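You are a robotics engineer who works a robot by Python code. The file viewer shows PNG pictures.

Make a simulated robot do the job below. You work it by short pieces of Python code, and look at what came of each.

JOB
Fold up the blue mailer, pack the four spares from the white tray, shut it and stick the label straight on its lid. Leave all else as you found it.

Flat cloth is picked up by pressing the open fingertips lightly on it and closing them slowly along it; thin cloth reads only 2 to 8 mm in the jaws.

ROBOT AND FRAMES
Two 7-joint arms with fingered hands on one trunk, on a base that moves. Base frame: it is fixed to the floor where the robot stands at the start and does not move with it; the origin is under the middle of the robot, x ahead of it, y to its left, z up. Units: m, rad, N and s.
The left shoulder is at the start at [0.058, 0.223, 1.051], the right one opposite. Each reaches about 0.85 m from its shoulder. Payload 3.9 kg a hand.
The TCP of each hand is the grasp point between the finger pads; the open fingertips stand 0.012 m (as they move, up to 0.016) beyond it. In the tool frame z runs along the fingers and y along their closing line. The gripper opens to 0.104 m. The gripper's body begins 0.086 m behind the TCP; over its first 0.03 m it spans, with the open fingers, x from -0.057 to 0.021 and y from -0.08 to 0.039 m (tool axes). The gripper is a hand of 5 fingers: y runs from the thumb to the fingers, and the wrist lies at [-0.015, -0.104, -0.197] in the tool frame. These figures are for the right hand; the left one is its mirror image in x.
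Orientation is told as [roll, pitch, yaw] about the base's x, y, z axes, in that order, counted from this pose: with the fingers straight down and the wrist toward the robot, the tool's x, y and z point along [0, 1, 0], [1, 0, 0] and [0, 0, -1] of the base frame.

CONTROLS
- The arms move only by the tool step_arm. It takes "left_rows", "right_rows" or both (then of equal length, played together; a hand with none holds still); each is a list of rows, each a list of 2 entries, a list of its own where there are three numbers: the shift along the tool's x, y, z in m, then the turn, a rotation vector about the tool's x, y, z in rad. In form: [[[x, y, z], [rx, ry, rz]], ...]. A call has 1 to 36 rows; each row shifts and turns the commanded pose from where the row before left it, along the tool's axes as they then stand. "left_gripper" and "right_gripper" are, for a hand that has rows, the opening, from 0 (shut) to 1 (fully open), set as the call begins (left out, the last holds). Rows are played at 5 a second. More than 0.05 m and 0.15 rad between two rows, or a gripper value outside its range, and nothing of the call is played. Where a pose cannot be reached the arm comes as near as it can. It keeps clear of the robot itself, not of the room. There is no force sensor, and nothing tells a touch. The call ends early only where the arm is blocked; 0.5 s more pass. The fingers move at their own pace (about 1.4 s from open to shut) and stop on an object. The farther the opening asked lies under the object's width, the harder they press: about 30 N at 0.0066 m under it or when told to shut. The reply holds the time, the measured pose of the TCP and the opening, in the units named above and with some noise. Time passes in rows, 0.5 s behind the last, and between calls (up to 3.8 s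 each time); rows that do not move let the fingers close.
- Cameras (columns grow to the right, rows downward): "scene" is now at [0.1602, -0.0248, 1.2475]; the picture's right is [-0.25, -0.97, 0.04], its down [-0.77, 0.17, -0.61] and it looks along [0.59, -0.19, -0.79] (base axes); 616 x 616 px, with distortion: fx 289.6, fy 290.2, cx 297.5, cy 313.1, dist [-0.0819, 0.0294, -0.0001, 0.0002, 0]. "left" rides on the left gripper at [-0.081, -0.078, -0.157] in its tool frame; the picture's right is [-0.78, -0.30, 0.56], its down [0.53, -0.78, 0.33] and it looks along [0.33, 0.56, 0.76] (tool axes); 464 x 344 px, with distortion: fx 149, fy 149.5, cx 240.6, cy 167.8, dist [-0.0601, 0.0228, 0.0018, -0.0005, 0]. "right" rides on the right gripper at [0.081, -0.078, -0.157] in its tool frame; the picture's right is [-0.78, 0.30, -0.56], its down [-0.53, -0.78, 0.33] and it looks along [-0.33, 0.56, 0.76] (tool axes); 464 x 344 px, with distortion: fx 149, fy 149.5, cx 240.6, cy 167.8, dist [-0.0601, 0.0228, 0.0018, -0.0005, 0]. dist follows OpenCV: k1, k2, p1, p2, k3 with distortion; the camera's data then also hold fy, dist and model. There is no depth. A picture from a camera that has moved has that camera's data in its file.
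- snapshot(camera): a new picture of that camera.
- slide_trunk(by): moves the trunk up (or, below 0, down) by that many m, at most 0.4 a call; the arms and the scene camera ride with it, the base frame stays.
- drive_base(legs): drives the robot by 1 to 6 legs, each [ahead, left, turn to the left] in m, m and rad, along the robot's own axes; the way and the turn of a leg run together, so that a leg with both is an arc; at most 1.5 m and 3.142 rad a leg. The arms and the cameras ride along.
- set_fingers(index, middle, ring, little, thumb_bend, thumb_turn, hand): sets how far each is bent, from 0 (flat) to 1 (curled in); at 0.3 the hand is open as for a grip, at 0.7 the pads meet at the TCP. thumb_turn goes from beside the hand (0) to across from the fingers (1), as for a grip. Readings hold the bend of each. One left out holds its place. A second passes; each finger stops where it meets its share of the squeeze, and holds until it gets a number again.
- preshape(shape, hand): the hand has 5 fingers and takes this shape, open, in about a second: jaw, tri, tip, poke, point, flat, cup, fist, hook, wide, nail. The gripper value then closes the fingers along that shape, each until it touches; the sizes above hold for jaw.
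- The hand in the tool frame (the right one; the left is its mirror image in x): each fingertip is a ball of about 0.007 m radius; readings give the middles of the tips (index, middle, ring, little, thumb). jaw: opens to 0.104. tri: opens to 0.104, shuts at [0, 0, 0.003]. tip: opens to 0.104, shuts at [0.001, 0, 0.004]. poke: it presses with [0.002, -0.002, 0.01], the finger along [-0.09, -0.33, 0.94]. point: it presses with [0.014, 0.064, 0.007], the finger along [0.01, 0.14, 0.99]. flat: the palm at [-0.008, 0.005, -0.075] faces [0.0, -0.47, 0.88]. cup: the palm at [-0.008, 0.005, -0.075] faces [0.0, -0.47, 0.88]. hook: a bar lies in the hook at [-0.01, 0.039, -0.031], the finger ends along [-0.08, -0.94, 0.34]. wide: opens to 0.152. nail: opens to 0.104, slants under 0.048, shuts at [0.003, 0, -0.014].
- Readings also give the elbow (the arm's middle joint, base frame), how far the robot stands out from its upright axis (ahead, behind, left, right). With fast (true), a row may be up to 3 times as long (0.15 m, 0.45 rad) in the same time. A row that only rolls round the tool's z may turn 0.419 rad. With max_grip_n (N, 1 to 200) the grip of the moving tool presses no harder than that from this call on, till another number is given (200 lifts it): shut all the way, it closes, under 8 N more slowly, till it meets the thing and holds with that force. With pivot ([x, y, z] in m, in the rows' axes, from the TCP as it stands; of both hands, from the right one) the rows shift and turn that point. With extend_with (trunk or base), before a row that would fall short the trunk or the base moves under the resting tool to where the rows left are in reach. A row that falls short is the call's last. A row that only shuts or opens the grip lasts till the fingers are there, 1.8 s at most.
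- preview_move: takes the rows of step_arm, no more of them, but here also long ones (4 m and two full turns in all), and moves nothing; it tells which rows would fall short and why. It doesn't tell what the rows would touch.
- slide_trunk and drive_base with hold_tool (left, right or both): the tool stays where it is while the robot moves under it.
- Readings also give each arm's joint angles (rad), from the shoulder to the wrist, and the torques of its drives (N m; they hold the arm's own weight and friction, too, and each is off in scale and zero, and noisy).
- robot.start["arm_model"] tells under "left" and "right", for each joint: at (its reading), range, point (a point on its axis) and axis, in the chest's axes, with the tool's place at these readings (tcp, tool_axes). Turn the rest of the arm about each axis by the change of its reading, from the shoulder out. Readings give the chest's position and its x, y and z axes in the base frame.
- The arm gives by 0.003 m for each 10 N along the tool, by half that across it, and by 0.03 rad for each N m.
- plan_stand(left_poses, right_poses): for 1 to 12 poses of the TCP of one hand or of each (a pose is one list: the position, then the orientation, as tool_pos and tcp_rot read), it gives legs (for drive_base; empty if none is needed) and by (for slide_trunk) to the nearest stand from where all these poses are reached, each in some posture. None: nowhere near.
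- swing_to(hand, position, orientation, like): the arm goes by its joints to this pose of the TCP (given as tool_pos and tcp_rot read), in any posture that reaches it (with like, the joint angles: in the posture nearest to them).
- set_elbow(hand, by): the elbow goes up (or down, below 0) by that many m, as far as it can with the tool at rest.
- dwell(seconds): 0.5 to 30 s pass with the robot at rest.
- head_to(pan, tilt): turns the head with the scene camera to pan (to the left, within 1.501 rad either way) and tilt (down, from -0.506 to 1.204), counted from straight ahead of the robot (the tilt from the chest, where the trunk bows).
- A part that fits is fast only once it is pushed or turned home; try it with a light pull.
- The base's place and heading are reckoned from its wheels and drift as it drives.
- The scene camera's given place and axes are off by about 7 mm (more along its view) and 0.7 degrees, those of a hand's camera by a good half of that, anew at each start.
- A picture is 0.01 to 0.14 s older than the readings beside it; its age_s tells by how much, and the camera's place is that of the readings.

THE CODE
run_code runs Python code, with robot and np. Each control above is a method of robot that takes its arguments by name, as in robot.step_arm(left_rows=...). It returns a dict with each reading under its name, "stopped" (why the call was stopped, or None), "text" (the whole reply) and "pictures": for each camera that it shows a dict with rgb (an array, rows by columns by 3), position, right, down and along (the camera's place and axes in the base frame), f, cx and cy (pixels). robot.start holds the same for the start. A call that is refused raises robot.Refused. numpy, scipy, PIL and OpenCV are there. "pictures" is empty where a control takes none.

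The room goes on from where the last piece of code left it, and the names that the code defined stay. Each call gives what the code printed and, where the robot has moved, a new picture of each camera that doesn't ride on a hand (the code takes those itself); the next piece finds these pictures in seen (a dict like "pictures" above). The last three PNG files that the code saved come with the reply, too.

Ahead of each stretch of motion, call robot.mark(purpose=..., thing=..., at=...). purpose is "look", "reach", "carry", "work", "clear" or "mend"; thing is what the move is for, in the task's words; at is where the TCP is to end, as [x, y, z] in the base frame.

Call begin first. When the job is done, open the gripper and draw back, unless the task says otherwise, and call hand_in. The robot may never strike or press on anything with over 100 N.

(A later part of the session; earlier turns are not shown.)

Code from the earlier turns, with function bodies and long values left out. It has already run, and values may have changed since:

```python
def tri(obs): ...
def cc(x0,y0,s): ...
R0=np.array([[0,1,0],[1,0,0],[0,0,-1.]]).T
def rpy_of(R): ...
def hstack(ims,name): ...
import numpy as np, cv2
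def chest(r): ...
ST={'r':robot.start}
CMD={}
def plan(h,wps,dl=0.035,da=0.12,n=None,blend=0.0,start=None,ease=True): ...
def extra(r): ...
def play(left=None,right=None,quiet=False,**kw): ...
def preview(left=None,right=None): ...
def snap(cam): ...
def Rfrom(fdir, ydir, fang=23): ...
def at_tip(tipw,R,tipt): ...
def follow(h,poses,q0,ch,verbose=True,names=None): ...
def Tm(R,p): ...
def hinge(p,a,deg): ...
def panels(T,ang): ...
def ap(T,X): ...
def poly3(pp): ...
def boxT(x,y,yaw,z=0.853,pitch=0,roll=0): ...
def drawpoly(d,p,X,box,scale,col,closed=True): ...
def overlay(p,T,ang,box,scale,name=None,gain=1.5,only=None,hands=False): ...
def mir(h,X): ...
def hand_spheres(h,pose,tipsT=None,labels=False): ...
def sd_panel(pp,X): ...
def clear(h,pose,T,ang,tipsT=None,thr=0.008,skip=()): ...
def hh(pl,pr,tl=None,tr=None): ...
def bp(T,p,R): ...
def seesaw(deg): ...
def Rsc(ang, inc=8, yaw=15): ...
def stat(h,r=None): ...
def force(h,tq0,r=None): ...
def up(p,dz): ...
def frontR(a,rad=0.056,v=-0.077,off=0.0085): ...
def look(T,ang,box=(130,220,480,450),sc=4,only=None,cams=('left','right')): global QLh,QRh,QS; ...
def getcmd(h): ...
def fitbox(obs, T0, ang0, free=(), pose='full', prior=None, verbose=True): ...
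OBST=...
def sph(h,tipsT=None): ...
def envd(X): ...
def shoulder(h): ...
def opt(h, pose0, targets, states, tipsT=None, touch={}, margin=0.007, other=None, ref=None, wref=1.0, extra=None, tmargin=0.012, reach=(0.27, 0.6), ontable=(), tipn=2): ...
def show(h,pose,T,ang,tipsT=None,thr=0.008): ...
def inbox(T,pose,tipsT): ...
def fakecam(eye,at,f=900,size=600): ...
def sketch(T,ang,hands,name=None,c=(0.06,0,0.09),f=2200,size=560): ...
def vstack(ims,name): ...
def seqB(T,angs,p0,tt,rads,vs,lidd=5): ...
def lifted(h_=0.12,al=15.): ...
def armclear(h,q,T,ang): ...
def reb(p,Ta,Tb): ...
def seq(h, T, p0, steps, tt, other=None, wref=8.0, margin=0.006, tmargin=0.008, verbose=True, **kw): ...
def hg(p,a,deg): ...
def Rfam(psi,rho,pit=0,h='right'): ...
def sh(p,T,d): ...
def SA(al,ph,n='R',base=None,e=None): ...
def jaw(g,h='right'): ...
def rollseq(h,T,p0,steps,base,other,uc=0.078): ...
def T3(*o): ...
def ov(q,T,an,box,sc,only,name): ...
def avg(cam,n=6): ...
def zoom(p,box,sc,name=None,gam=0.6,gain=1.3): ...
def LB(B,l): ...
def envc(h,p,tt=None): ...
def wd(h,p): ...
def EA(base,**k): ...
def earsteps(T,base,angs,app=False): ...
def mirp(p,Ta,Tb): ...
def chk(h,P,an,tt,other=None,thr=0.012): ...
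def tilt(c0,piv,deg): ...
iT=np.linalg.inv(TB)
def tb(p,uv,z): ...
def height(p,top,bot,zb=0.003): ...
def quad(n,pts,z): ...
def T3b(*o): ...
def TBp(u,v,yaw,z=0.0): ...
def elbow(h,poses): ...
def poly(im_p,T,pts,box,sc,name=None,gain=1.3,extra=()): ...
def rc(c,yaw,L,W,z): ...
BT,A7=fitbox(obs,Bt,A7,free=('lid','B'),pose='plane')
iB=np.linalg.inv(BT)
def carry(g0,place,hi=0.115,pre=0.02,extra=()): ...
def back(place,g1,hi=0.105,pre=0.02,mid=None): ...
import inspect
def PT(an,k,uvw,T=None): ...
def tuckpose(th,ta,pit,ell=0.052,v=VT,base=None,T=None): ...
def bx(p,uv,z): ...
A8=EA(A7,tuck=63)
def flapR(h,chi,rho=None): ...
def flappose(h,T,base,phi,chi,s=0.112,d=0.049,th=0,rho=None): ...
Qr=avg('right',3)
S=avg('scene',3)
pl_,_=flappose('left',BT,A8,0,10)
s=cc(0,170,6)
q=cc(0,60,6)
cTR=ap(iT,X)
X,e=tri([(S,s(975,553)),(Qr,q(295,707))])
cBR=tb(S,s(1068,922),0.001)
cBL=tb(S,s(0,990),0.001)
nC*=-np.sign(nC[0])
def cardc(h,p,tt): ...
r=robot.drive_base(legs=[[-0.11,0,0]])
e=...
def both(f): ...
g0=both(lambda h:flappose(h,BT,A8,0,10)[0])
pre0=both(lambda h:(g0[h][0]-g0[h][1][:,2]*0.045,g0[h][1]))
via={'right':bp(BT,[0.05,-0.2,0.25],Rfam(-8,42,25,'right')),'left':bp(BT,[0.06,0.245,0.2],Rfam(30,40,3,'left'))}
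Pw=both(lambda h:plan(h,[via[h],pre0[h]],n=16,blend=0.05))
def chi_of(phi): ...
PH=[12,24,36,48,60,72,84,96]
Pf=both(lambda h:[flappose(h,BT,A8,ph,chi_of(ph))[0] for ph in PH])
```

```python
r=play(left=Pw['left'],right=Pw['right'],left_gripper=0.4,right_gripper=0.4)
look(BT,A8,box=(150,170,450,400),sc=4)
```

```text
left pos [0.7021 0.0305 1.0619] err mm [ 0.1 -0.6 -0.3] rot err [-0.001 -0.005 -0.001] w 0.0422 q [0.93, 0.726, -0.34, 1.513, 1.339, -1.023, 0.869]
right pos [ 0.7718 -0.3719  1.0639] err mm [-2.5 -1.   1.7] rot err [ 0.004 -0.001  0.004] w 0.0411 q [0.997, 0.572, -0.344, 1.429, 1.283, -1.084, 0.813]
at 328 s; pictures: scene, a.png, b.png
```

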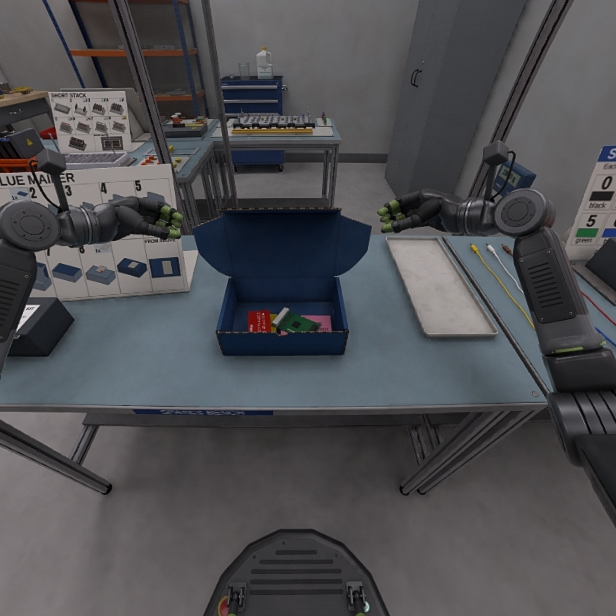

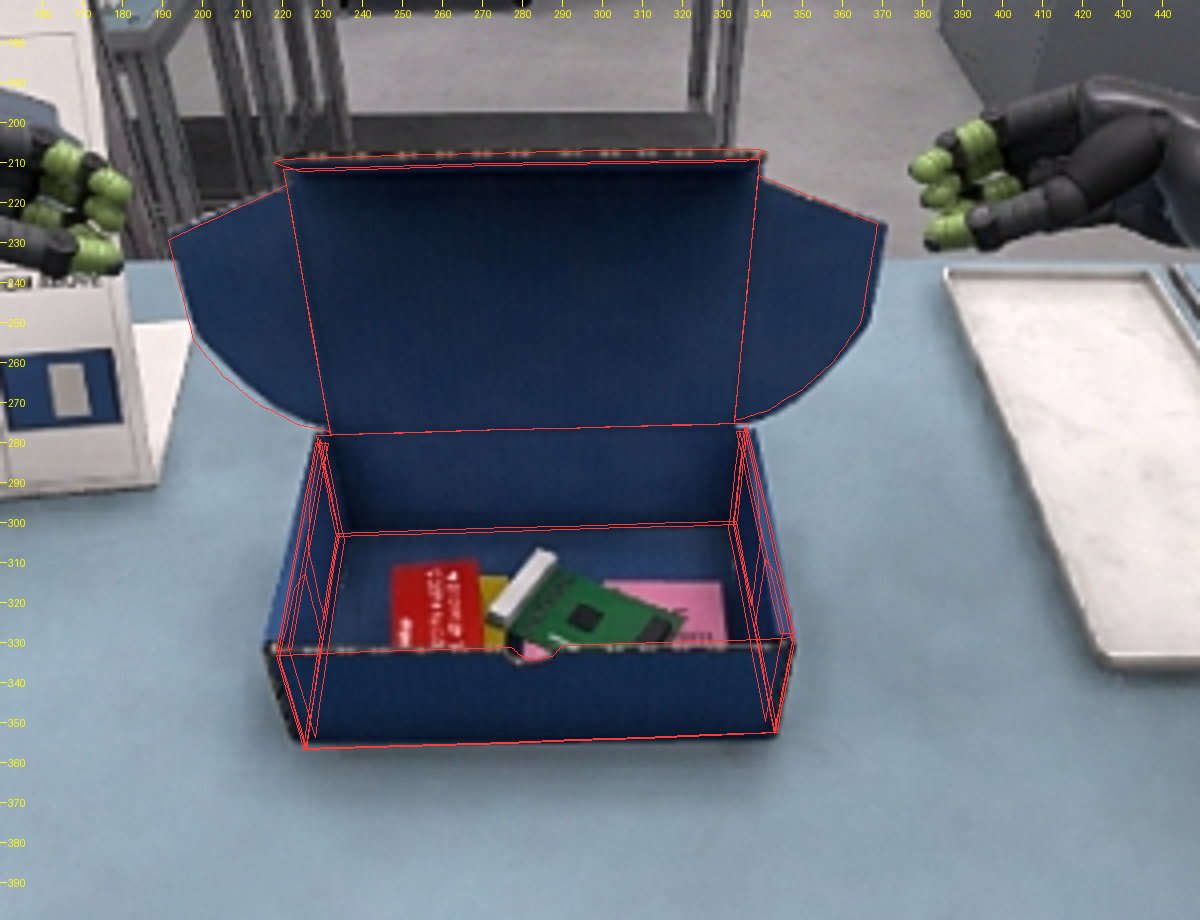

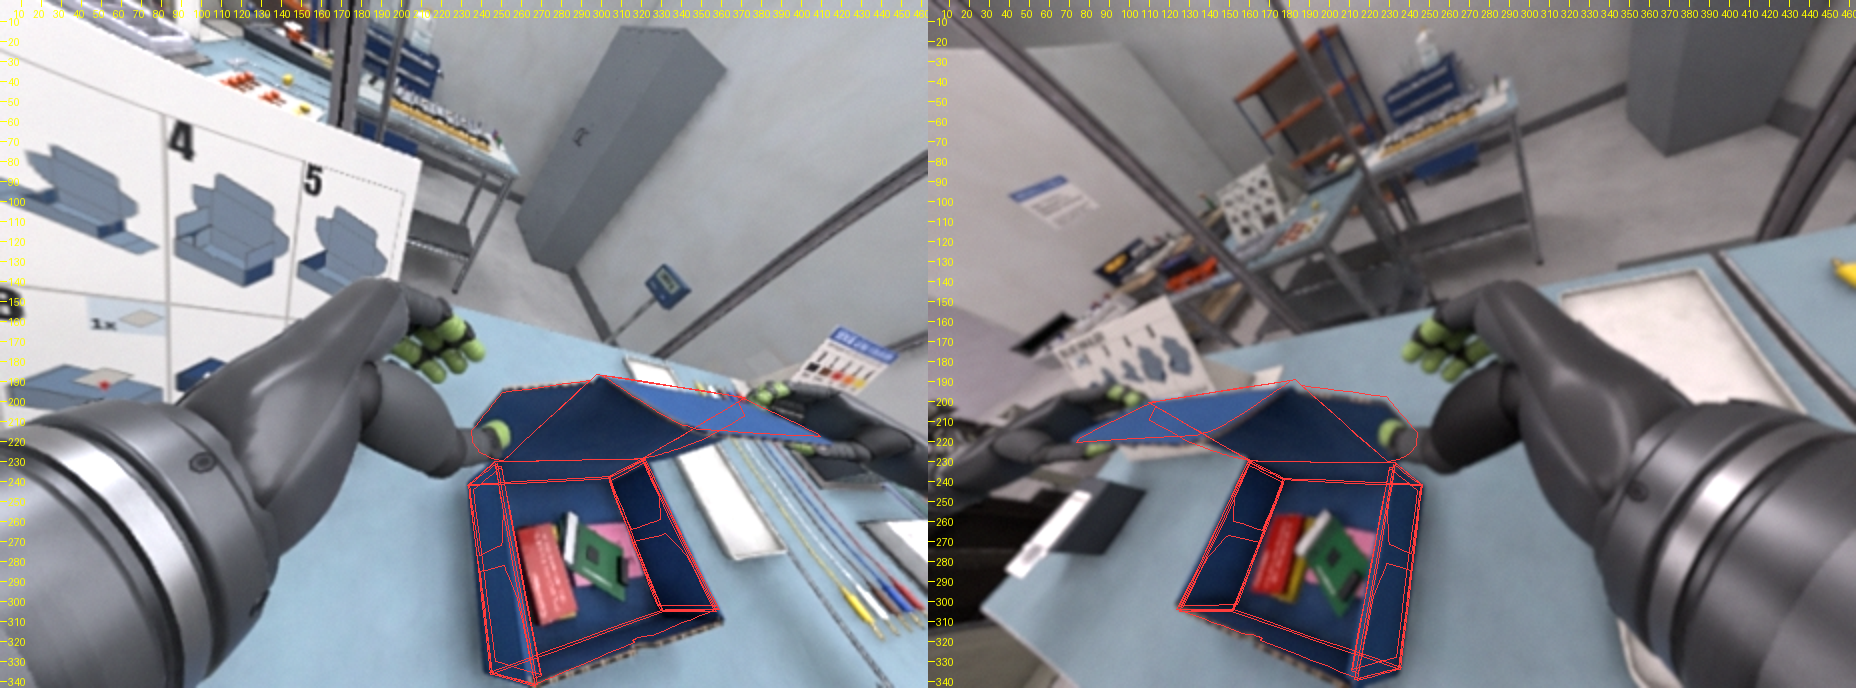

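```python
S=avg('scene',6);Ql=avg('left',4);Qr=avg('right',4)
zoom(S,(185,200,385,365),7,'a.png',gam=0.6,gain=1.3)
hstack([zoom(Ql,(220,175,380,344),5,None,gam=0.6,gain=1.3),zoom(Qr,(100,175,260,344),5,None,gam=0.6,gain=1.3)],'b.png')
zoom(S,(0,232,200,305),8,'c.png',gam=0.9,gain=1.1)
```

```text
at 328 s; pictures: a.png, b.png, c.png
```

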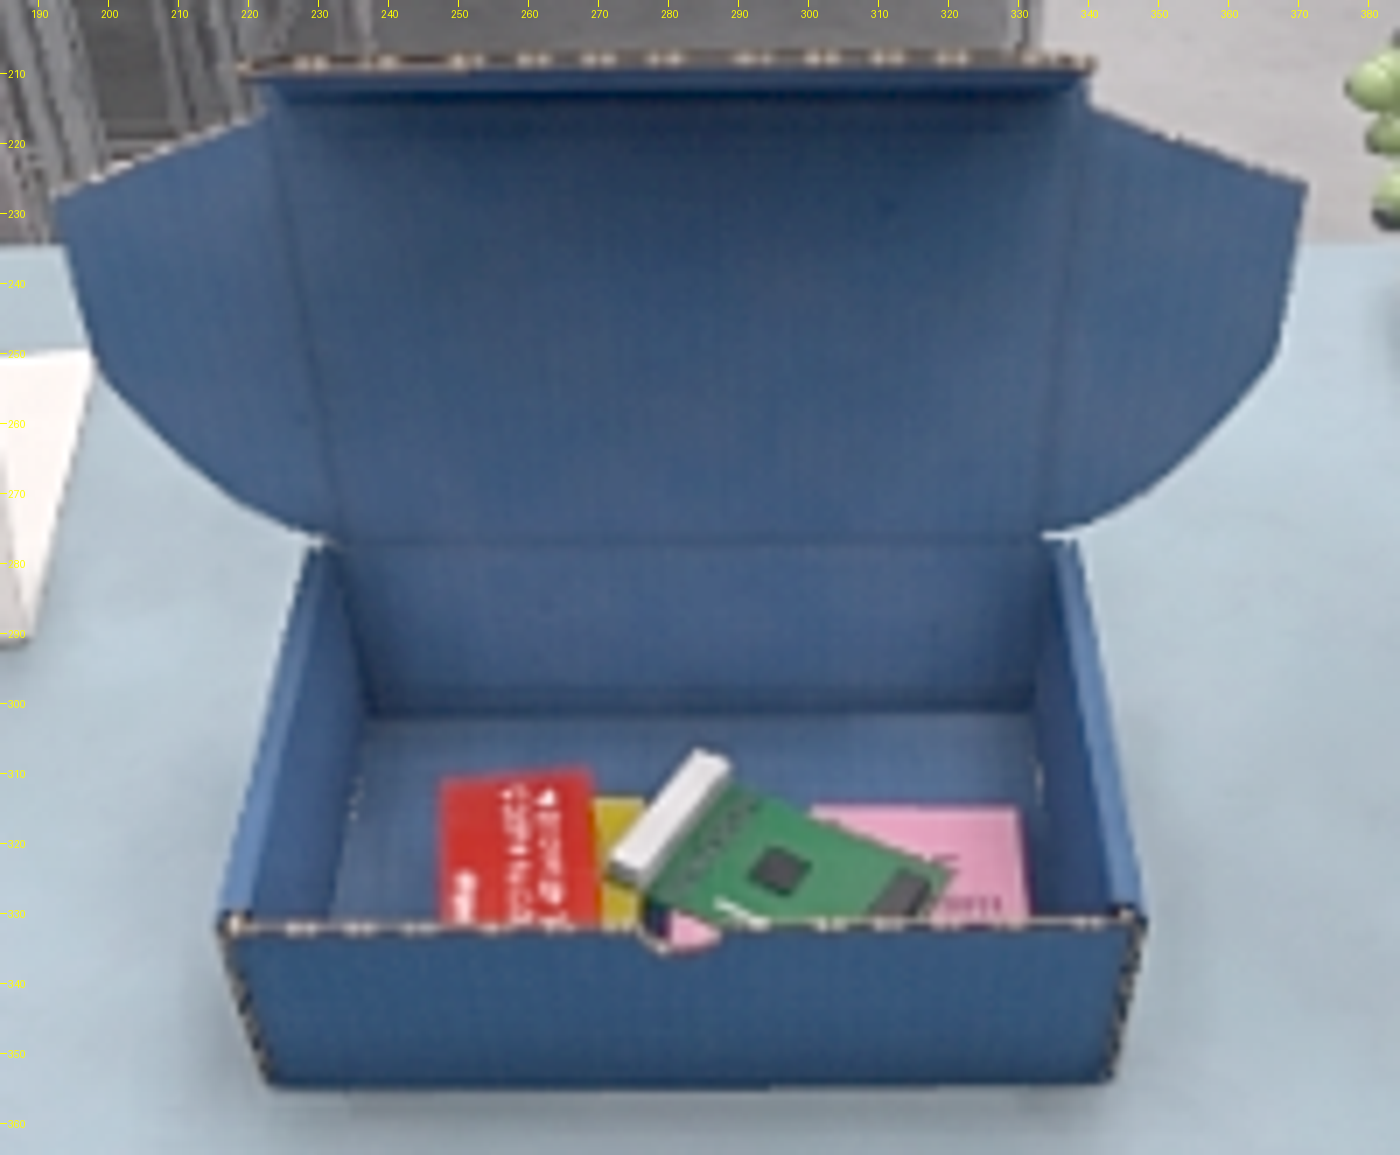

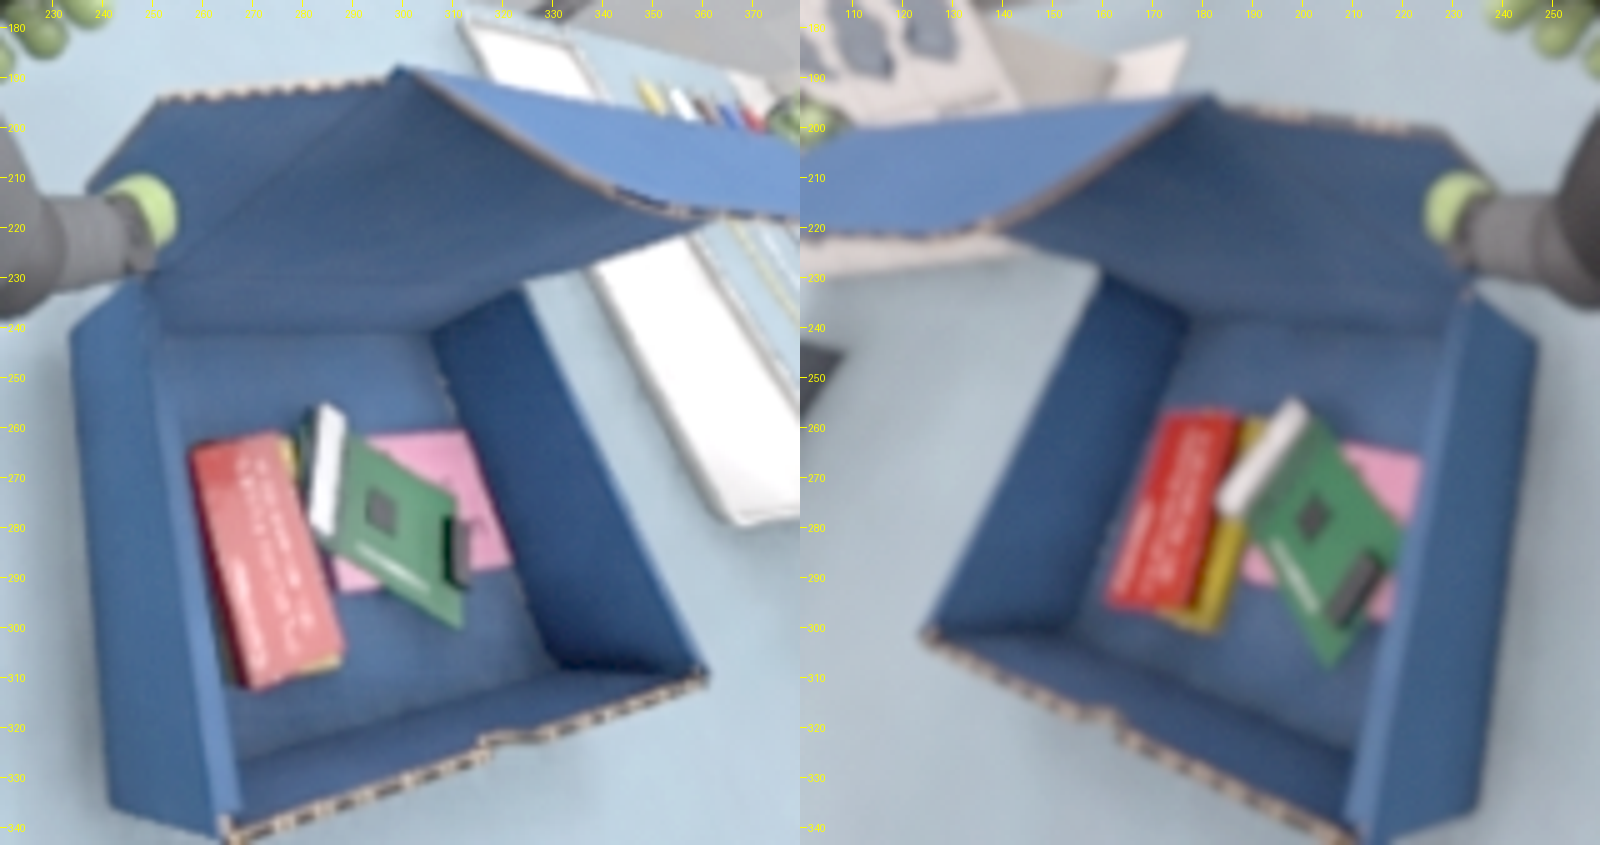

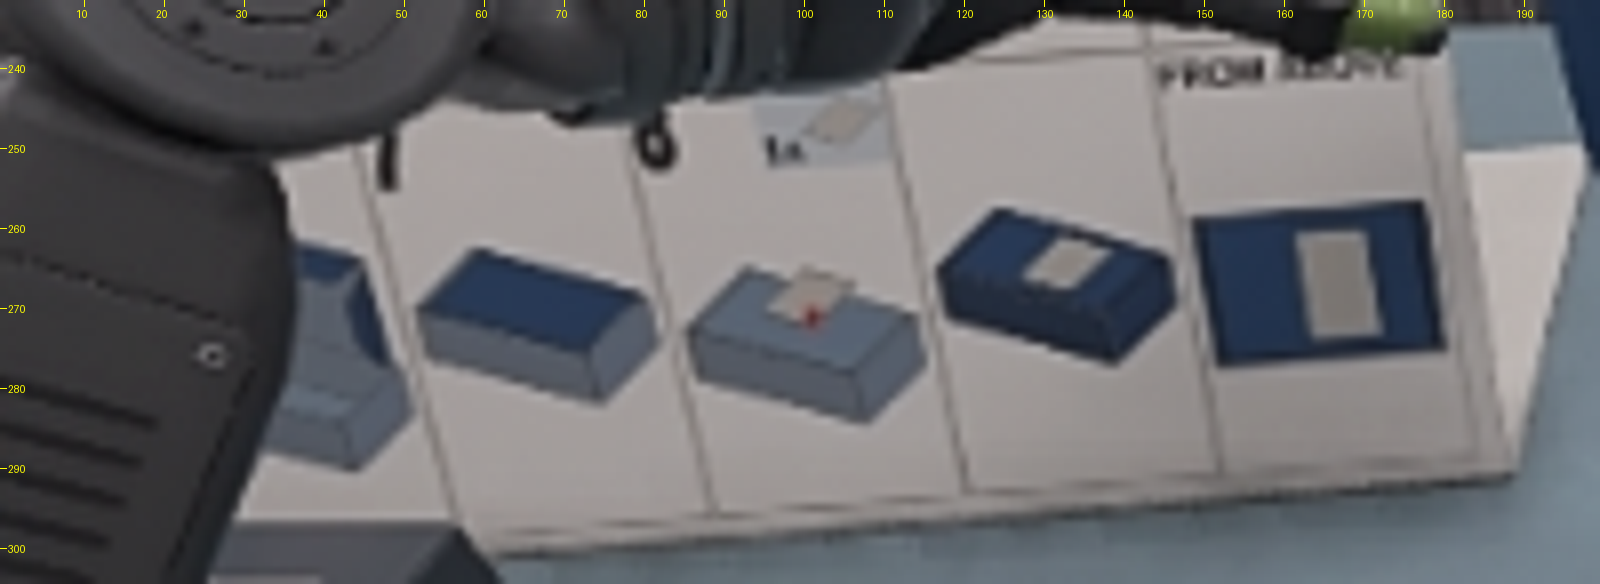

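```python
s=cc(185,200,7);l=cc(220,175,5);q=cc(100-160,175,5)
pts={'dL top':[(S,s(52,196)),(Ql,l(158,100))],'dR top':[(S,s(1310,186)),(Qr,q(1445,130))],
'F top L':[(S,s(218,928)),(Ql,l(222,840)),(Qr,q(920,633))],'F top R':[(S,s(1148,922)),(Ql,l(713,679)),(Qr,q(1378,852))],
'F bot L':[(S,s(267,1086)),(Ql,l(108,803))],'F bot R':[(S,s(1112,1080)),(Qr,q(1478,808))],
'hinge L':[(S,s(338,542)),(Qr,q(1107,268))],'hinge R':[(S,s(1042,537)),(Qr,q(1462,290)),(Ql,l(520,282))],
'lid top L':[(S,s(262,102)),(Ql,l(395,68))],'lid top R':[(S,s(1090,92)),(Qr,q(1218,96))]}
for k,o in pts.items():
    X,e=tri(o);print(k,ap(iB,X).round(4),np.abs(e).max().round(1))
obs=[(S,'dL',(0.356,0.1765),s(52,196)),(Ql,'dL',(0.356,0.1765),l(158,100)),(S,'dR',(0.356,-0.1765),s(1310,186)),(Qr,'dR',(0.356,-0.1765),q(1445,130)),
(S,'F',(-0.0735,0.124),s(218,928)),(Ql,'F',(-0.0735,0.124),l(222,840)),(Qr,'F',(-0.0735,0.124),q(920,633)),(S,'F',(-0.0735,-0.124),s(1148,922)),(Ql,'F',(-0.0735,-0.124),l(713,679)),
(S,'F',(0,0.124),s(267,1086)),(Ql,'F',(0,0.124),l(108,803)),(S,'F',(0,-0.124),s(1112,1080)),(Qr,'F',(0,-0.124),q(1478,808)),
(Ql,'B',(0.16,0.124),l(70,335)),(Qr,'B',(0.16,-0.124),q(1540,345)),(S,'lid',(0.236,0.1135),s(338,542)),(S,'lid',(0.236,-0.1135),s(1042,537)),(Ql,'lid',(0.39,0.1135),l(395,68)),(Qr,'lid',(0.39,-0.1135),q(1218,96))]
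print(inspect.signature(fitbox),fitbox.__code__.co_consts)
T9,A9=fitbox(obs,BT,A8,free=('lid','dL','dR'))
print(ap(iB,T9[:3,3]),np.degrees(rpy_of(T9[:3,:3]@R0)),A9)
```

```text
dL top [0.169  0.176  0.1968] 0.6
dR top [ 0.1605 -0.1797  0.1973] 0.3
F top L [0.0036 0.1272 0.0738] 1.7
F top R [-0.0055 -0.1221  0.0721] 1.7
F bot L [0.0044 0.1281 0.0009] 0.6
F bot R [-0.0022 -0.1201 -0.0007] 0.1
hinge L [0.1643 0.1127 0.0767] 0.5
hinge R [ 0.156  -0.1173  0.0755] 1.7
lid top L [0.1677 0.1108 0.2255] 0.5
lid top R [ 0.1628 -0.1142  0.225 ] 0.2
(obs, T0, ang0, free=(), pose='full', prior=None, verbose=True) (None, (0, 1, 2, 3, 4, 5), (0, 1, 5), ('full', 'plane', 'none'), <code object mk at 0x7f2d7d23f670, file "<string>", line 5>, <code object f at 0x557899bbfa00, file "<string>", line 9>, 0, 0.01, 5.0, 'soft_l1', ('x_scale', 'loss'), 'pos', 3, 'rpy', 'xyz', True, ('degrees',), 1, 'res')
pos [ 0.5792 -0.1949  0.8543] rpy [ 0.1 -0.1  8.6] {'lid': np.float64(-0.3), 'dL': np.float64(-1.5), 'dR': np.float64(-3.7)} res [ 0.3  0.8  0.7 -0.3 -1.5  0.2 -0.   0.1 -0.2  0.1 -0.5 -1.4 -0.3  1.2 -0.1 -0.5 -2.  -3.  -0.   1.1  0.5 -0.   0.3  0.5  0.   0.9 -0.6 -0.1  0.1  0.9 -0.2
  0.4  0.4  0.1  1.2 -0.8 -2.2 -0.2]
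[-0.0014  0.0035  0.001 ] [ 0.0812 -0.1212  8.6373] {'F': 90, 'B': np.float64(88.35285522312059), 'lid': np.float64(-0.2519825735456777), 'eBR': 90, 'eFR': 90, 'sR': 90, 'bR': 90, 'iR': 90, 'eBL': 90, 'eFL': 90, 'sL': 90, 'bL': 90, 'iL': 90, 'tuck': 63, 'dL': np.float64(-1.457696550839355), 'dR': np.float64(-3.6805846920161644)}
at 328 s; pictures: none, as the robot has not moved
```

```python
BT=boxT(T9[0,3],T9[1,3],8.64,0.8540) if True else None
print(BT.round(4),T9.round(4))
```

```text
[[ 0.9887 -0.1502  0.      0.5792]
 [ 0.1502  0.9887  0.     -0.1949]
 [ 0.      0.      1.      0.854 ]
 [ 0.      0.      0.      1.    ]] [[ 0.9887 -0.1502 -0.0019  0.5792]
 [ 0.1502  0.9887 -0.0017 -0.1949]
 [ 0.0021  0.0014  1.      0.8543]
 [ 0.      0.      0.      1.    ]]
at 328 s; pictures: none, as the robot has not moved
```

```python
iB=np.linalg.inv(BT);A9=EA(A9,dL=0,dR=0,lid=-0.8)
g0=both(lambda h:flappose(h,BT,A9,0,10)[0])
for h in g0: print(ap(iB,g0[h][0]).round(4))
robot.mark(purpose='reach',thing="mailer's dust flaps",at=[float(x) for x in g0['right'][0]])
P=both(lambda h:plan(h,[g0[h]],n=4))
r=play(left=P['left'],right=P['right'])
r=play(left=[g0['left']],right=[g0['right']],left_gripper=0.0,right_gripper=0.0,max_grip_n=12)
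for h in g0: stat(h);print(r[h+'_fingertips'])
look(BT,A9,box=(150,170,450,400),sc=4)
```

```text
[0.165  0.1651 0.1878]
[ 0.165  -0.1651  0.1878]
left pos [ 0.7174 -0.0072  1.0414] err mm [-0.2 -0.3 -0.4] rot err [-0.002  0.001 -0.   ] w 0.0422 q [0.937, 0.661, -0.412, 1.497, 1.292, -0.974, 0.885]
right pos [ 0.7671 -0.3342  1.0401] err mm [-0.1 -0.9 -1.7] rot err [-0.001  0.002  0.003] w 0.0411 q [0.942, 0.524, -0.389, 1.501, 1.159, -1.019, 0.922]
left pos [ 0.7173 -0.0061  1.0413] err mm [-0.3  0.8 -0.5] rot err [-0.002  0.001 -0.   ] w 0.0 q [0.937, 0.661, -0.412, 1.496, 1.292, -0.972, 0.881]
right pos [ 0.7671 -0.3341  1.0402] err mm [-0.1 -0.8 -1.6] rot err [-0.001  0.     0.002] w 0.0 q [0.942, 0.524, -0.389, 1.501, 1.161, -1.018, 0.918]
left err [-0.3  0.8 -0.5] tips z [1.0373 1.0227 1.0095 1.0024 1.0327] bend [0.7, 0.7, 0.7, 0.71, 0.68, 1.0] tq [13.78, 5.23, 5.98, 4.2, 0.34, 0.72, 0.04]
[[-0.0057, 0.0042, 0.0043], [0.0108, 0.0052, 0.0043], [0.0284, 0.006, -0.0006], [0.0424, 0.0049, -0.0119], [0.0002, -0.0099, 0.003]]
right err [-0.1 -0.8 -1.6] tips z [1.0365 1.0219 1.0078 1.0007 1.0318] bend [0.71, 0.71, 0.71, 0.72, 0.68, 1.0] tq [16.61, 3.06, 5.06, 4.04, 0.1, 1.04, -0.02]
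[[0.0053, 0.0027, 0.0029], [-0.0112, 0.0038, 0.0031], [-0.0283, 0.0038, 0.001], [-0.0431, 0.0024, -0.0117], [0.0, -0.0097, 0.0029]]
at 332 s; pictures: scene, a.png, b.png
```

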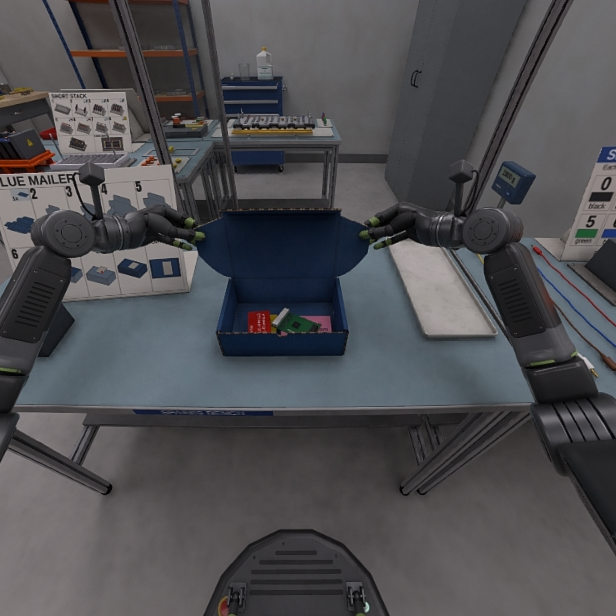

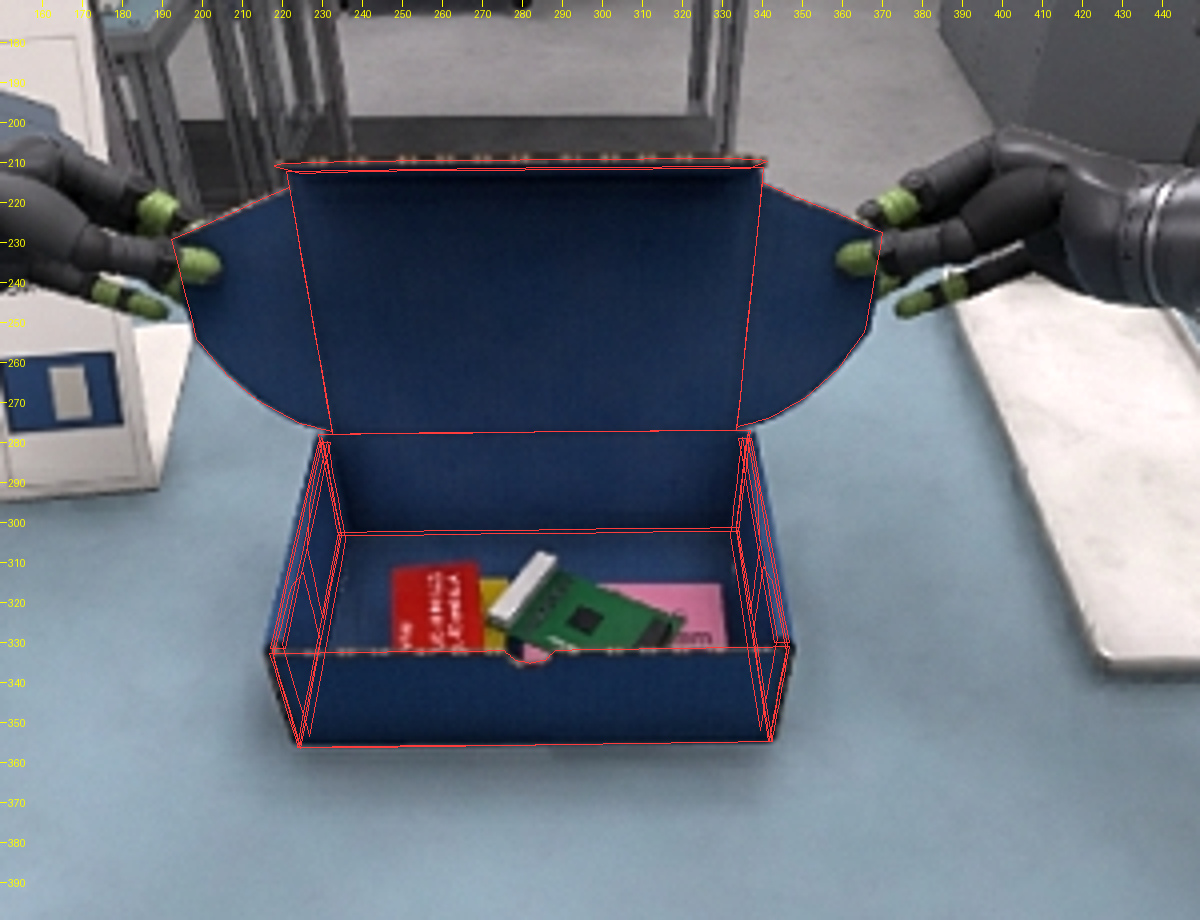

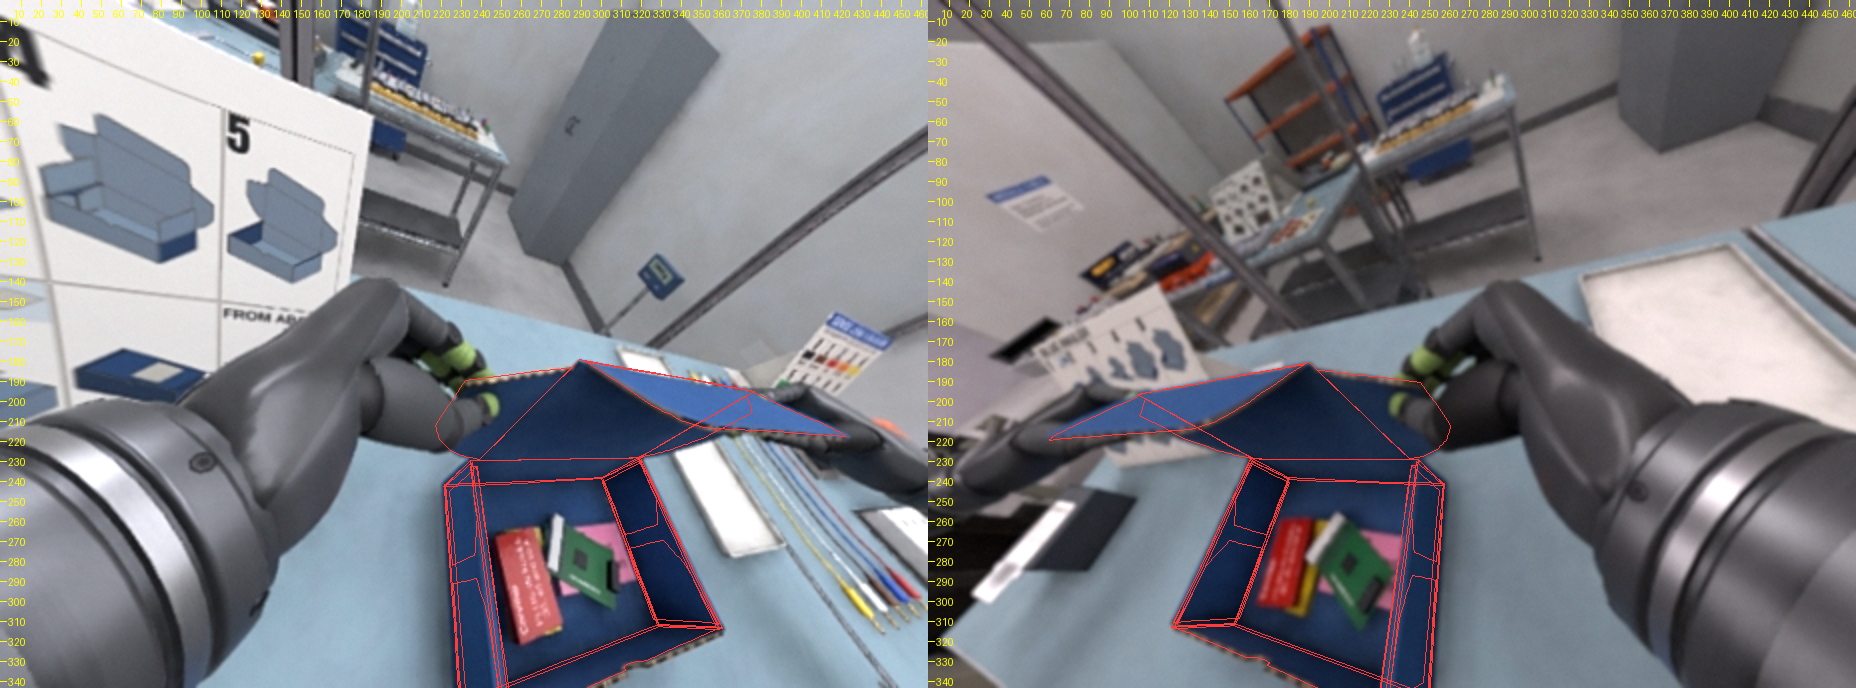

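```python
def flappose(h,T,base,phi,chi,s=0.112,d=0.049,th=0,rho=None,tp=(0,-0.003,0.003)):
    k='dR' if h=='right' else 'dL';sg=-1 if h=='right' else 1
    an=EA(base,lid=base['lid']+th,dR=phi,dL=phi)
    return at_tip(PT(an,k,[0.236+s,sg*(0.1135+d),0],T),T[:3,:3]@flapR(h,chi,rho),np.array(tp)),an
def chi_of(phi): return 10+46*min(1,phi/85)**0.85
PH=[10,20,30,40,50,60,70,80,88,96]
Pf=both(lambda h:[flappose(h,BT,A9,ph,chi_of(ph))[0] for ph in PH])
print([ap(iB,p[0]).round(3) for p in Pf['right']],hh(Pf['left'][-1],Pf['right'][-1],jaw(0,'left'),jaw(0,'right')))
robot.mark(purpose='work',thing="mailer's dust flaps",at=[float(x) for x in Pf['right'][-1][0]])
r=play(left=Pf['left'],right=Pf['right'])
for h in g0: stat(h);print(r[h+'_fingertips'])
A10=EA(A9,dL=96,dR=96)
look(BT,A10,box=(150,170,450,400),sc=4)
```

```text
[array([ 0.159, -0.165,  0.188]), array([ 0.151, -0.163,  0.189]), array([ 0.143, -0.159,  0.189]), array([ 0.135, -0.154,  0.189]), array([ 0.129, -0.148,  0.189]), array([ 0.124, -0.141,  0.19 ]), array([ 0.12 , -0.133,  0.19 ]), array([ 0.118, -0.125,  0.19 ]), array([ 0.117, -0.118,  0.19 ]), array([ 0.118, -0.111,  0.19 ])] ('wrist', 'wrist', 142)
left pos [ 0.6782 -0.0605  1.046 ] err mm [-1.   7.1  2.2] rot err [-0.001 -0.006  0.023] w 0.0 q [0.827, 0.393, -0.586, 2.053, -0.049, -1.569, 2.005]
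right pos [ 0.7138 -0.2938  1.0445] err mm [ 1.3 -7.   0.7] rot err [ 0.005 -0.004 -0.018] w 0.0 q [0.82, 0.225, -0.595, 1.995, -0.157, -1.573, 1.944]
left err [-1.   7.1  2.2] tips z [1.0418 1.0283 1.0162 1.007  1.0397] bend [0.7, 0.71, 0.71, 0.72, 0.7, 1.0] tq [12.24, -3.05, 1.19, 4.37, 0.93, 1.88, -0.05]
[[-0.0056, 0.0068, 0.0046], [0.0103, 0.0039, 0.0034], [0.0264, 0.0029, -0.0012], [0.0424, 0.0021, -0.012], [-0.0023, -0.0085, 0.0028]]
right err [ 1.3 -7.   0.7] tips z [1.0406 1.0261 1.0141 1.0047 1.0379] bend [0.67, 0.71, 0.71, 0.72, 0.68, 1.0] tq [15.33, -4.67, 0.33, 4.93, 0.84, 2.0, -0.15]
[[0.0063, 0.0063, 0.0054], [-0.0112, 0.0038, 0.0031], [-0.0269, 0.0027, -0.001], [-0.0431, 0.0024, -0.0117], [0.0019, -0.0101, 0.0027]]
at 334 s; pictures: scene, a.png, b.png
```

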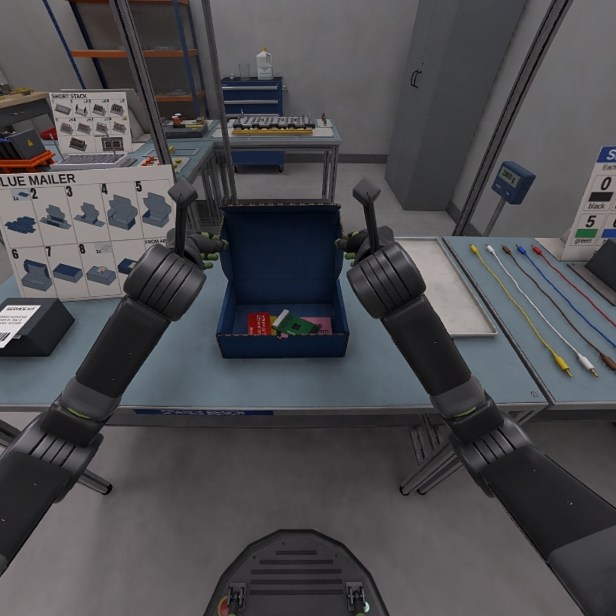

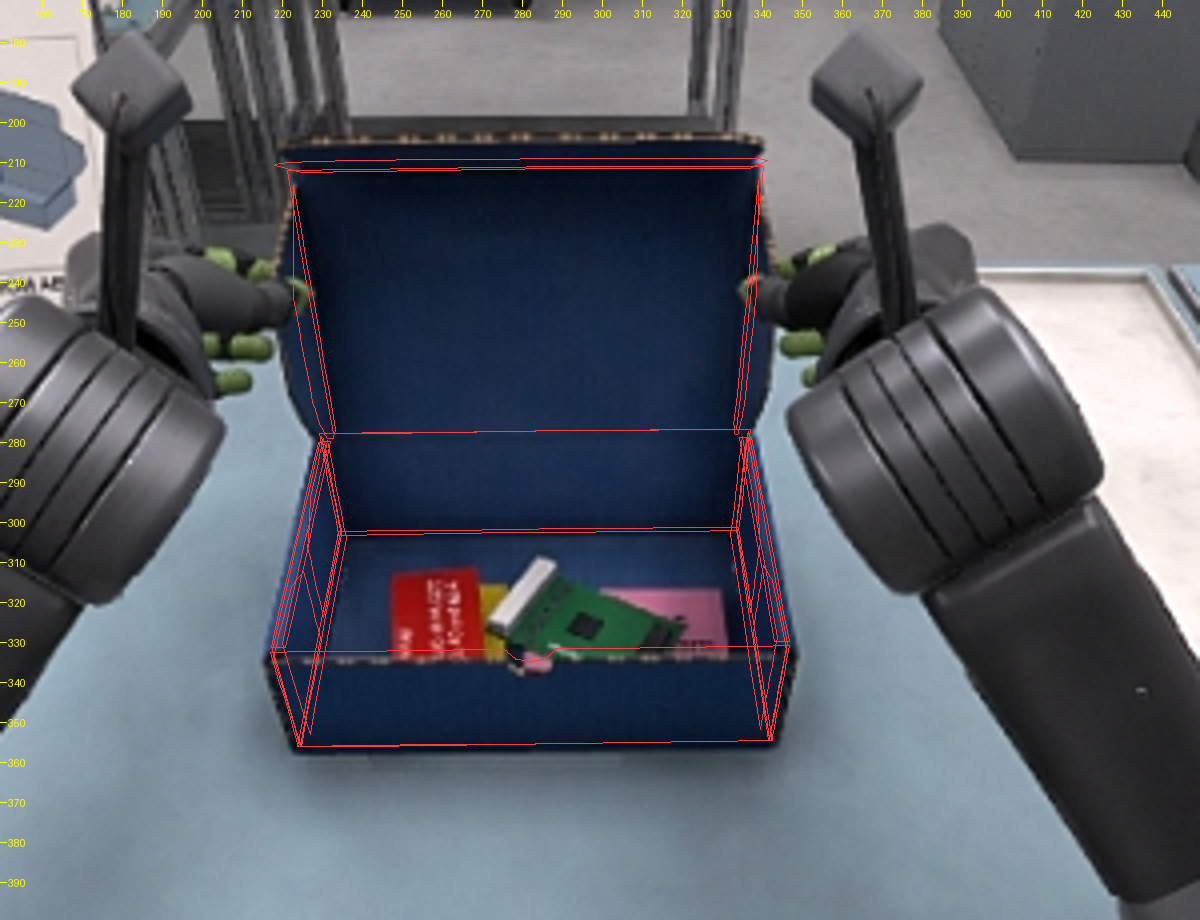

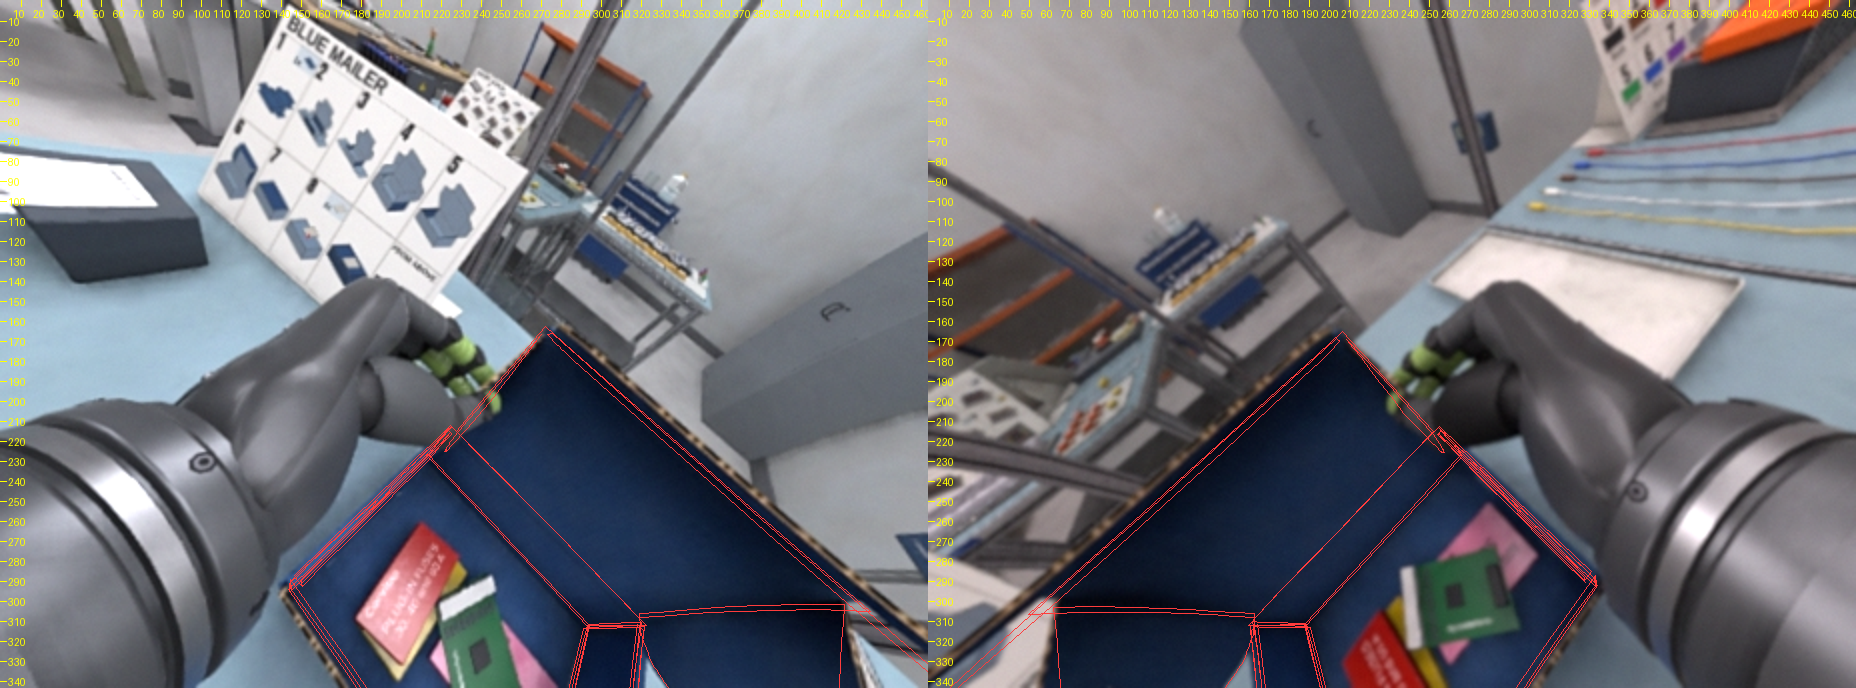

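```python
r=robot.set_fingers(hand='right',thumb_bend=0.38);ST['r']=r
r=robot.set_fingers(hand='left',thumb_bend=0.38);ST['r']=r
for h in g0: stat(h);print(r[h+'_fingertips'])
look(BT,A10,box=(150,170,450,400),sc=4)
```

```text
left err [-0.2  1.   0.7] tips z [1.0413 1.0268 1.0147 1.0056 1.0338] bend [0.7, 0.71, 0.71, 0.72, 0.43, 1.0] tq [12.58, 0.99, 3.88, 3.71, -0.21, 0.88, -0.12]
[[-0.0064, 0.0084, 0.0039], [0.0103, 0.0039, 0.0034], [0.0264, 0.0029, -0.0012], [0.0424, 0.0021, -0.012], [0.0031, -0.048, 0.0022]]
right err [-0.2 -1.5 -0.2] tips z [1.0397 1.0253 1.0133 1.004  1.032 ] bend [0.65, 0.71, 0.71, 0.72, 0.42, 1.0] tq [14.28, -1.41, 2.59, 3.79, -0.33, 0.93, -0.1]
[[0.0063, 0.0063, 0.0054], [-0.0112, 0.0038, 0.0031], [-0.0269, 0.0027, -0.001], [-0.0431, 0.0024, -0.0117], [-0.0032, -0.0475, 0.0037]]
at 337 s; pictures: scene, a.png, b.png
```

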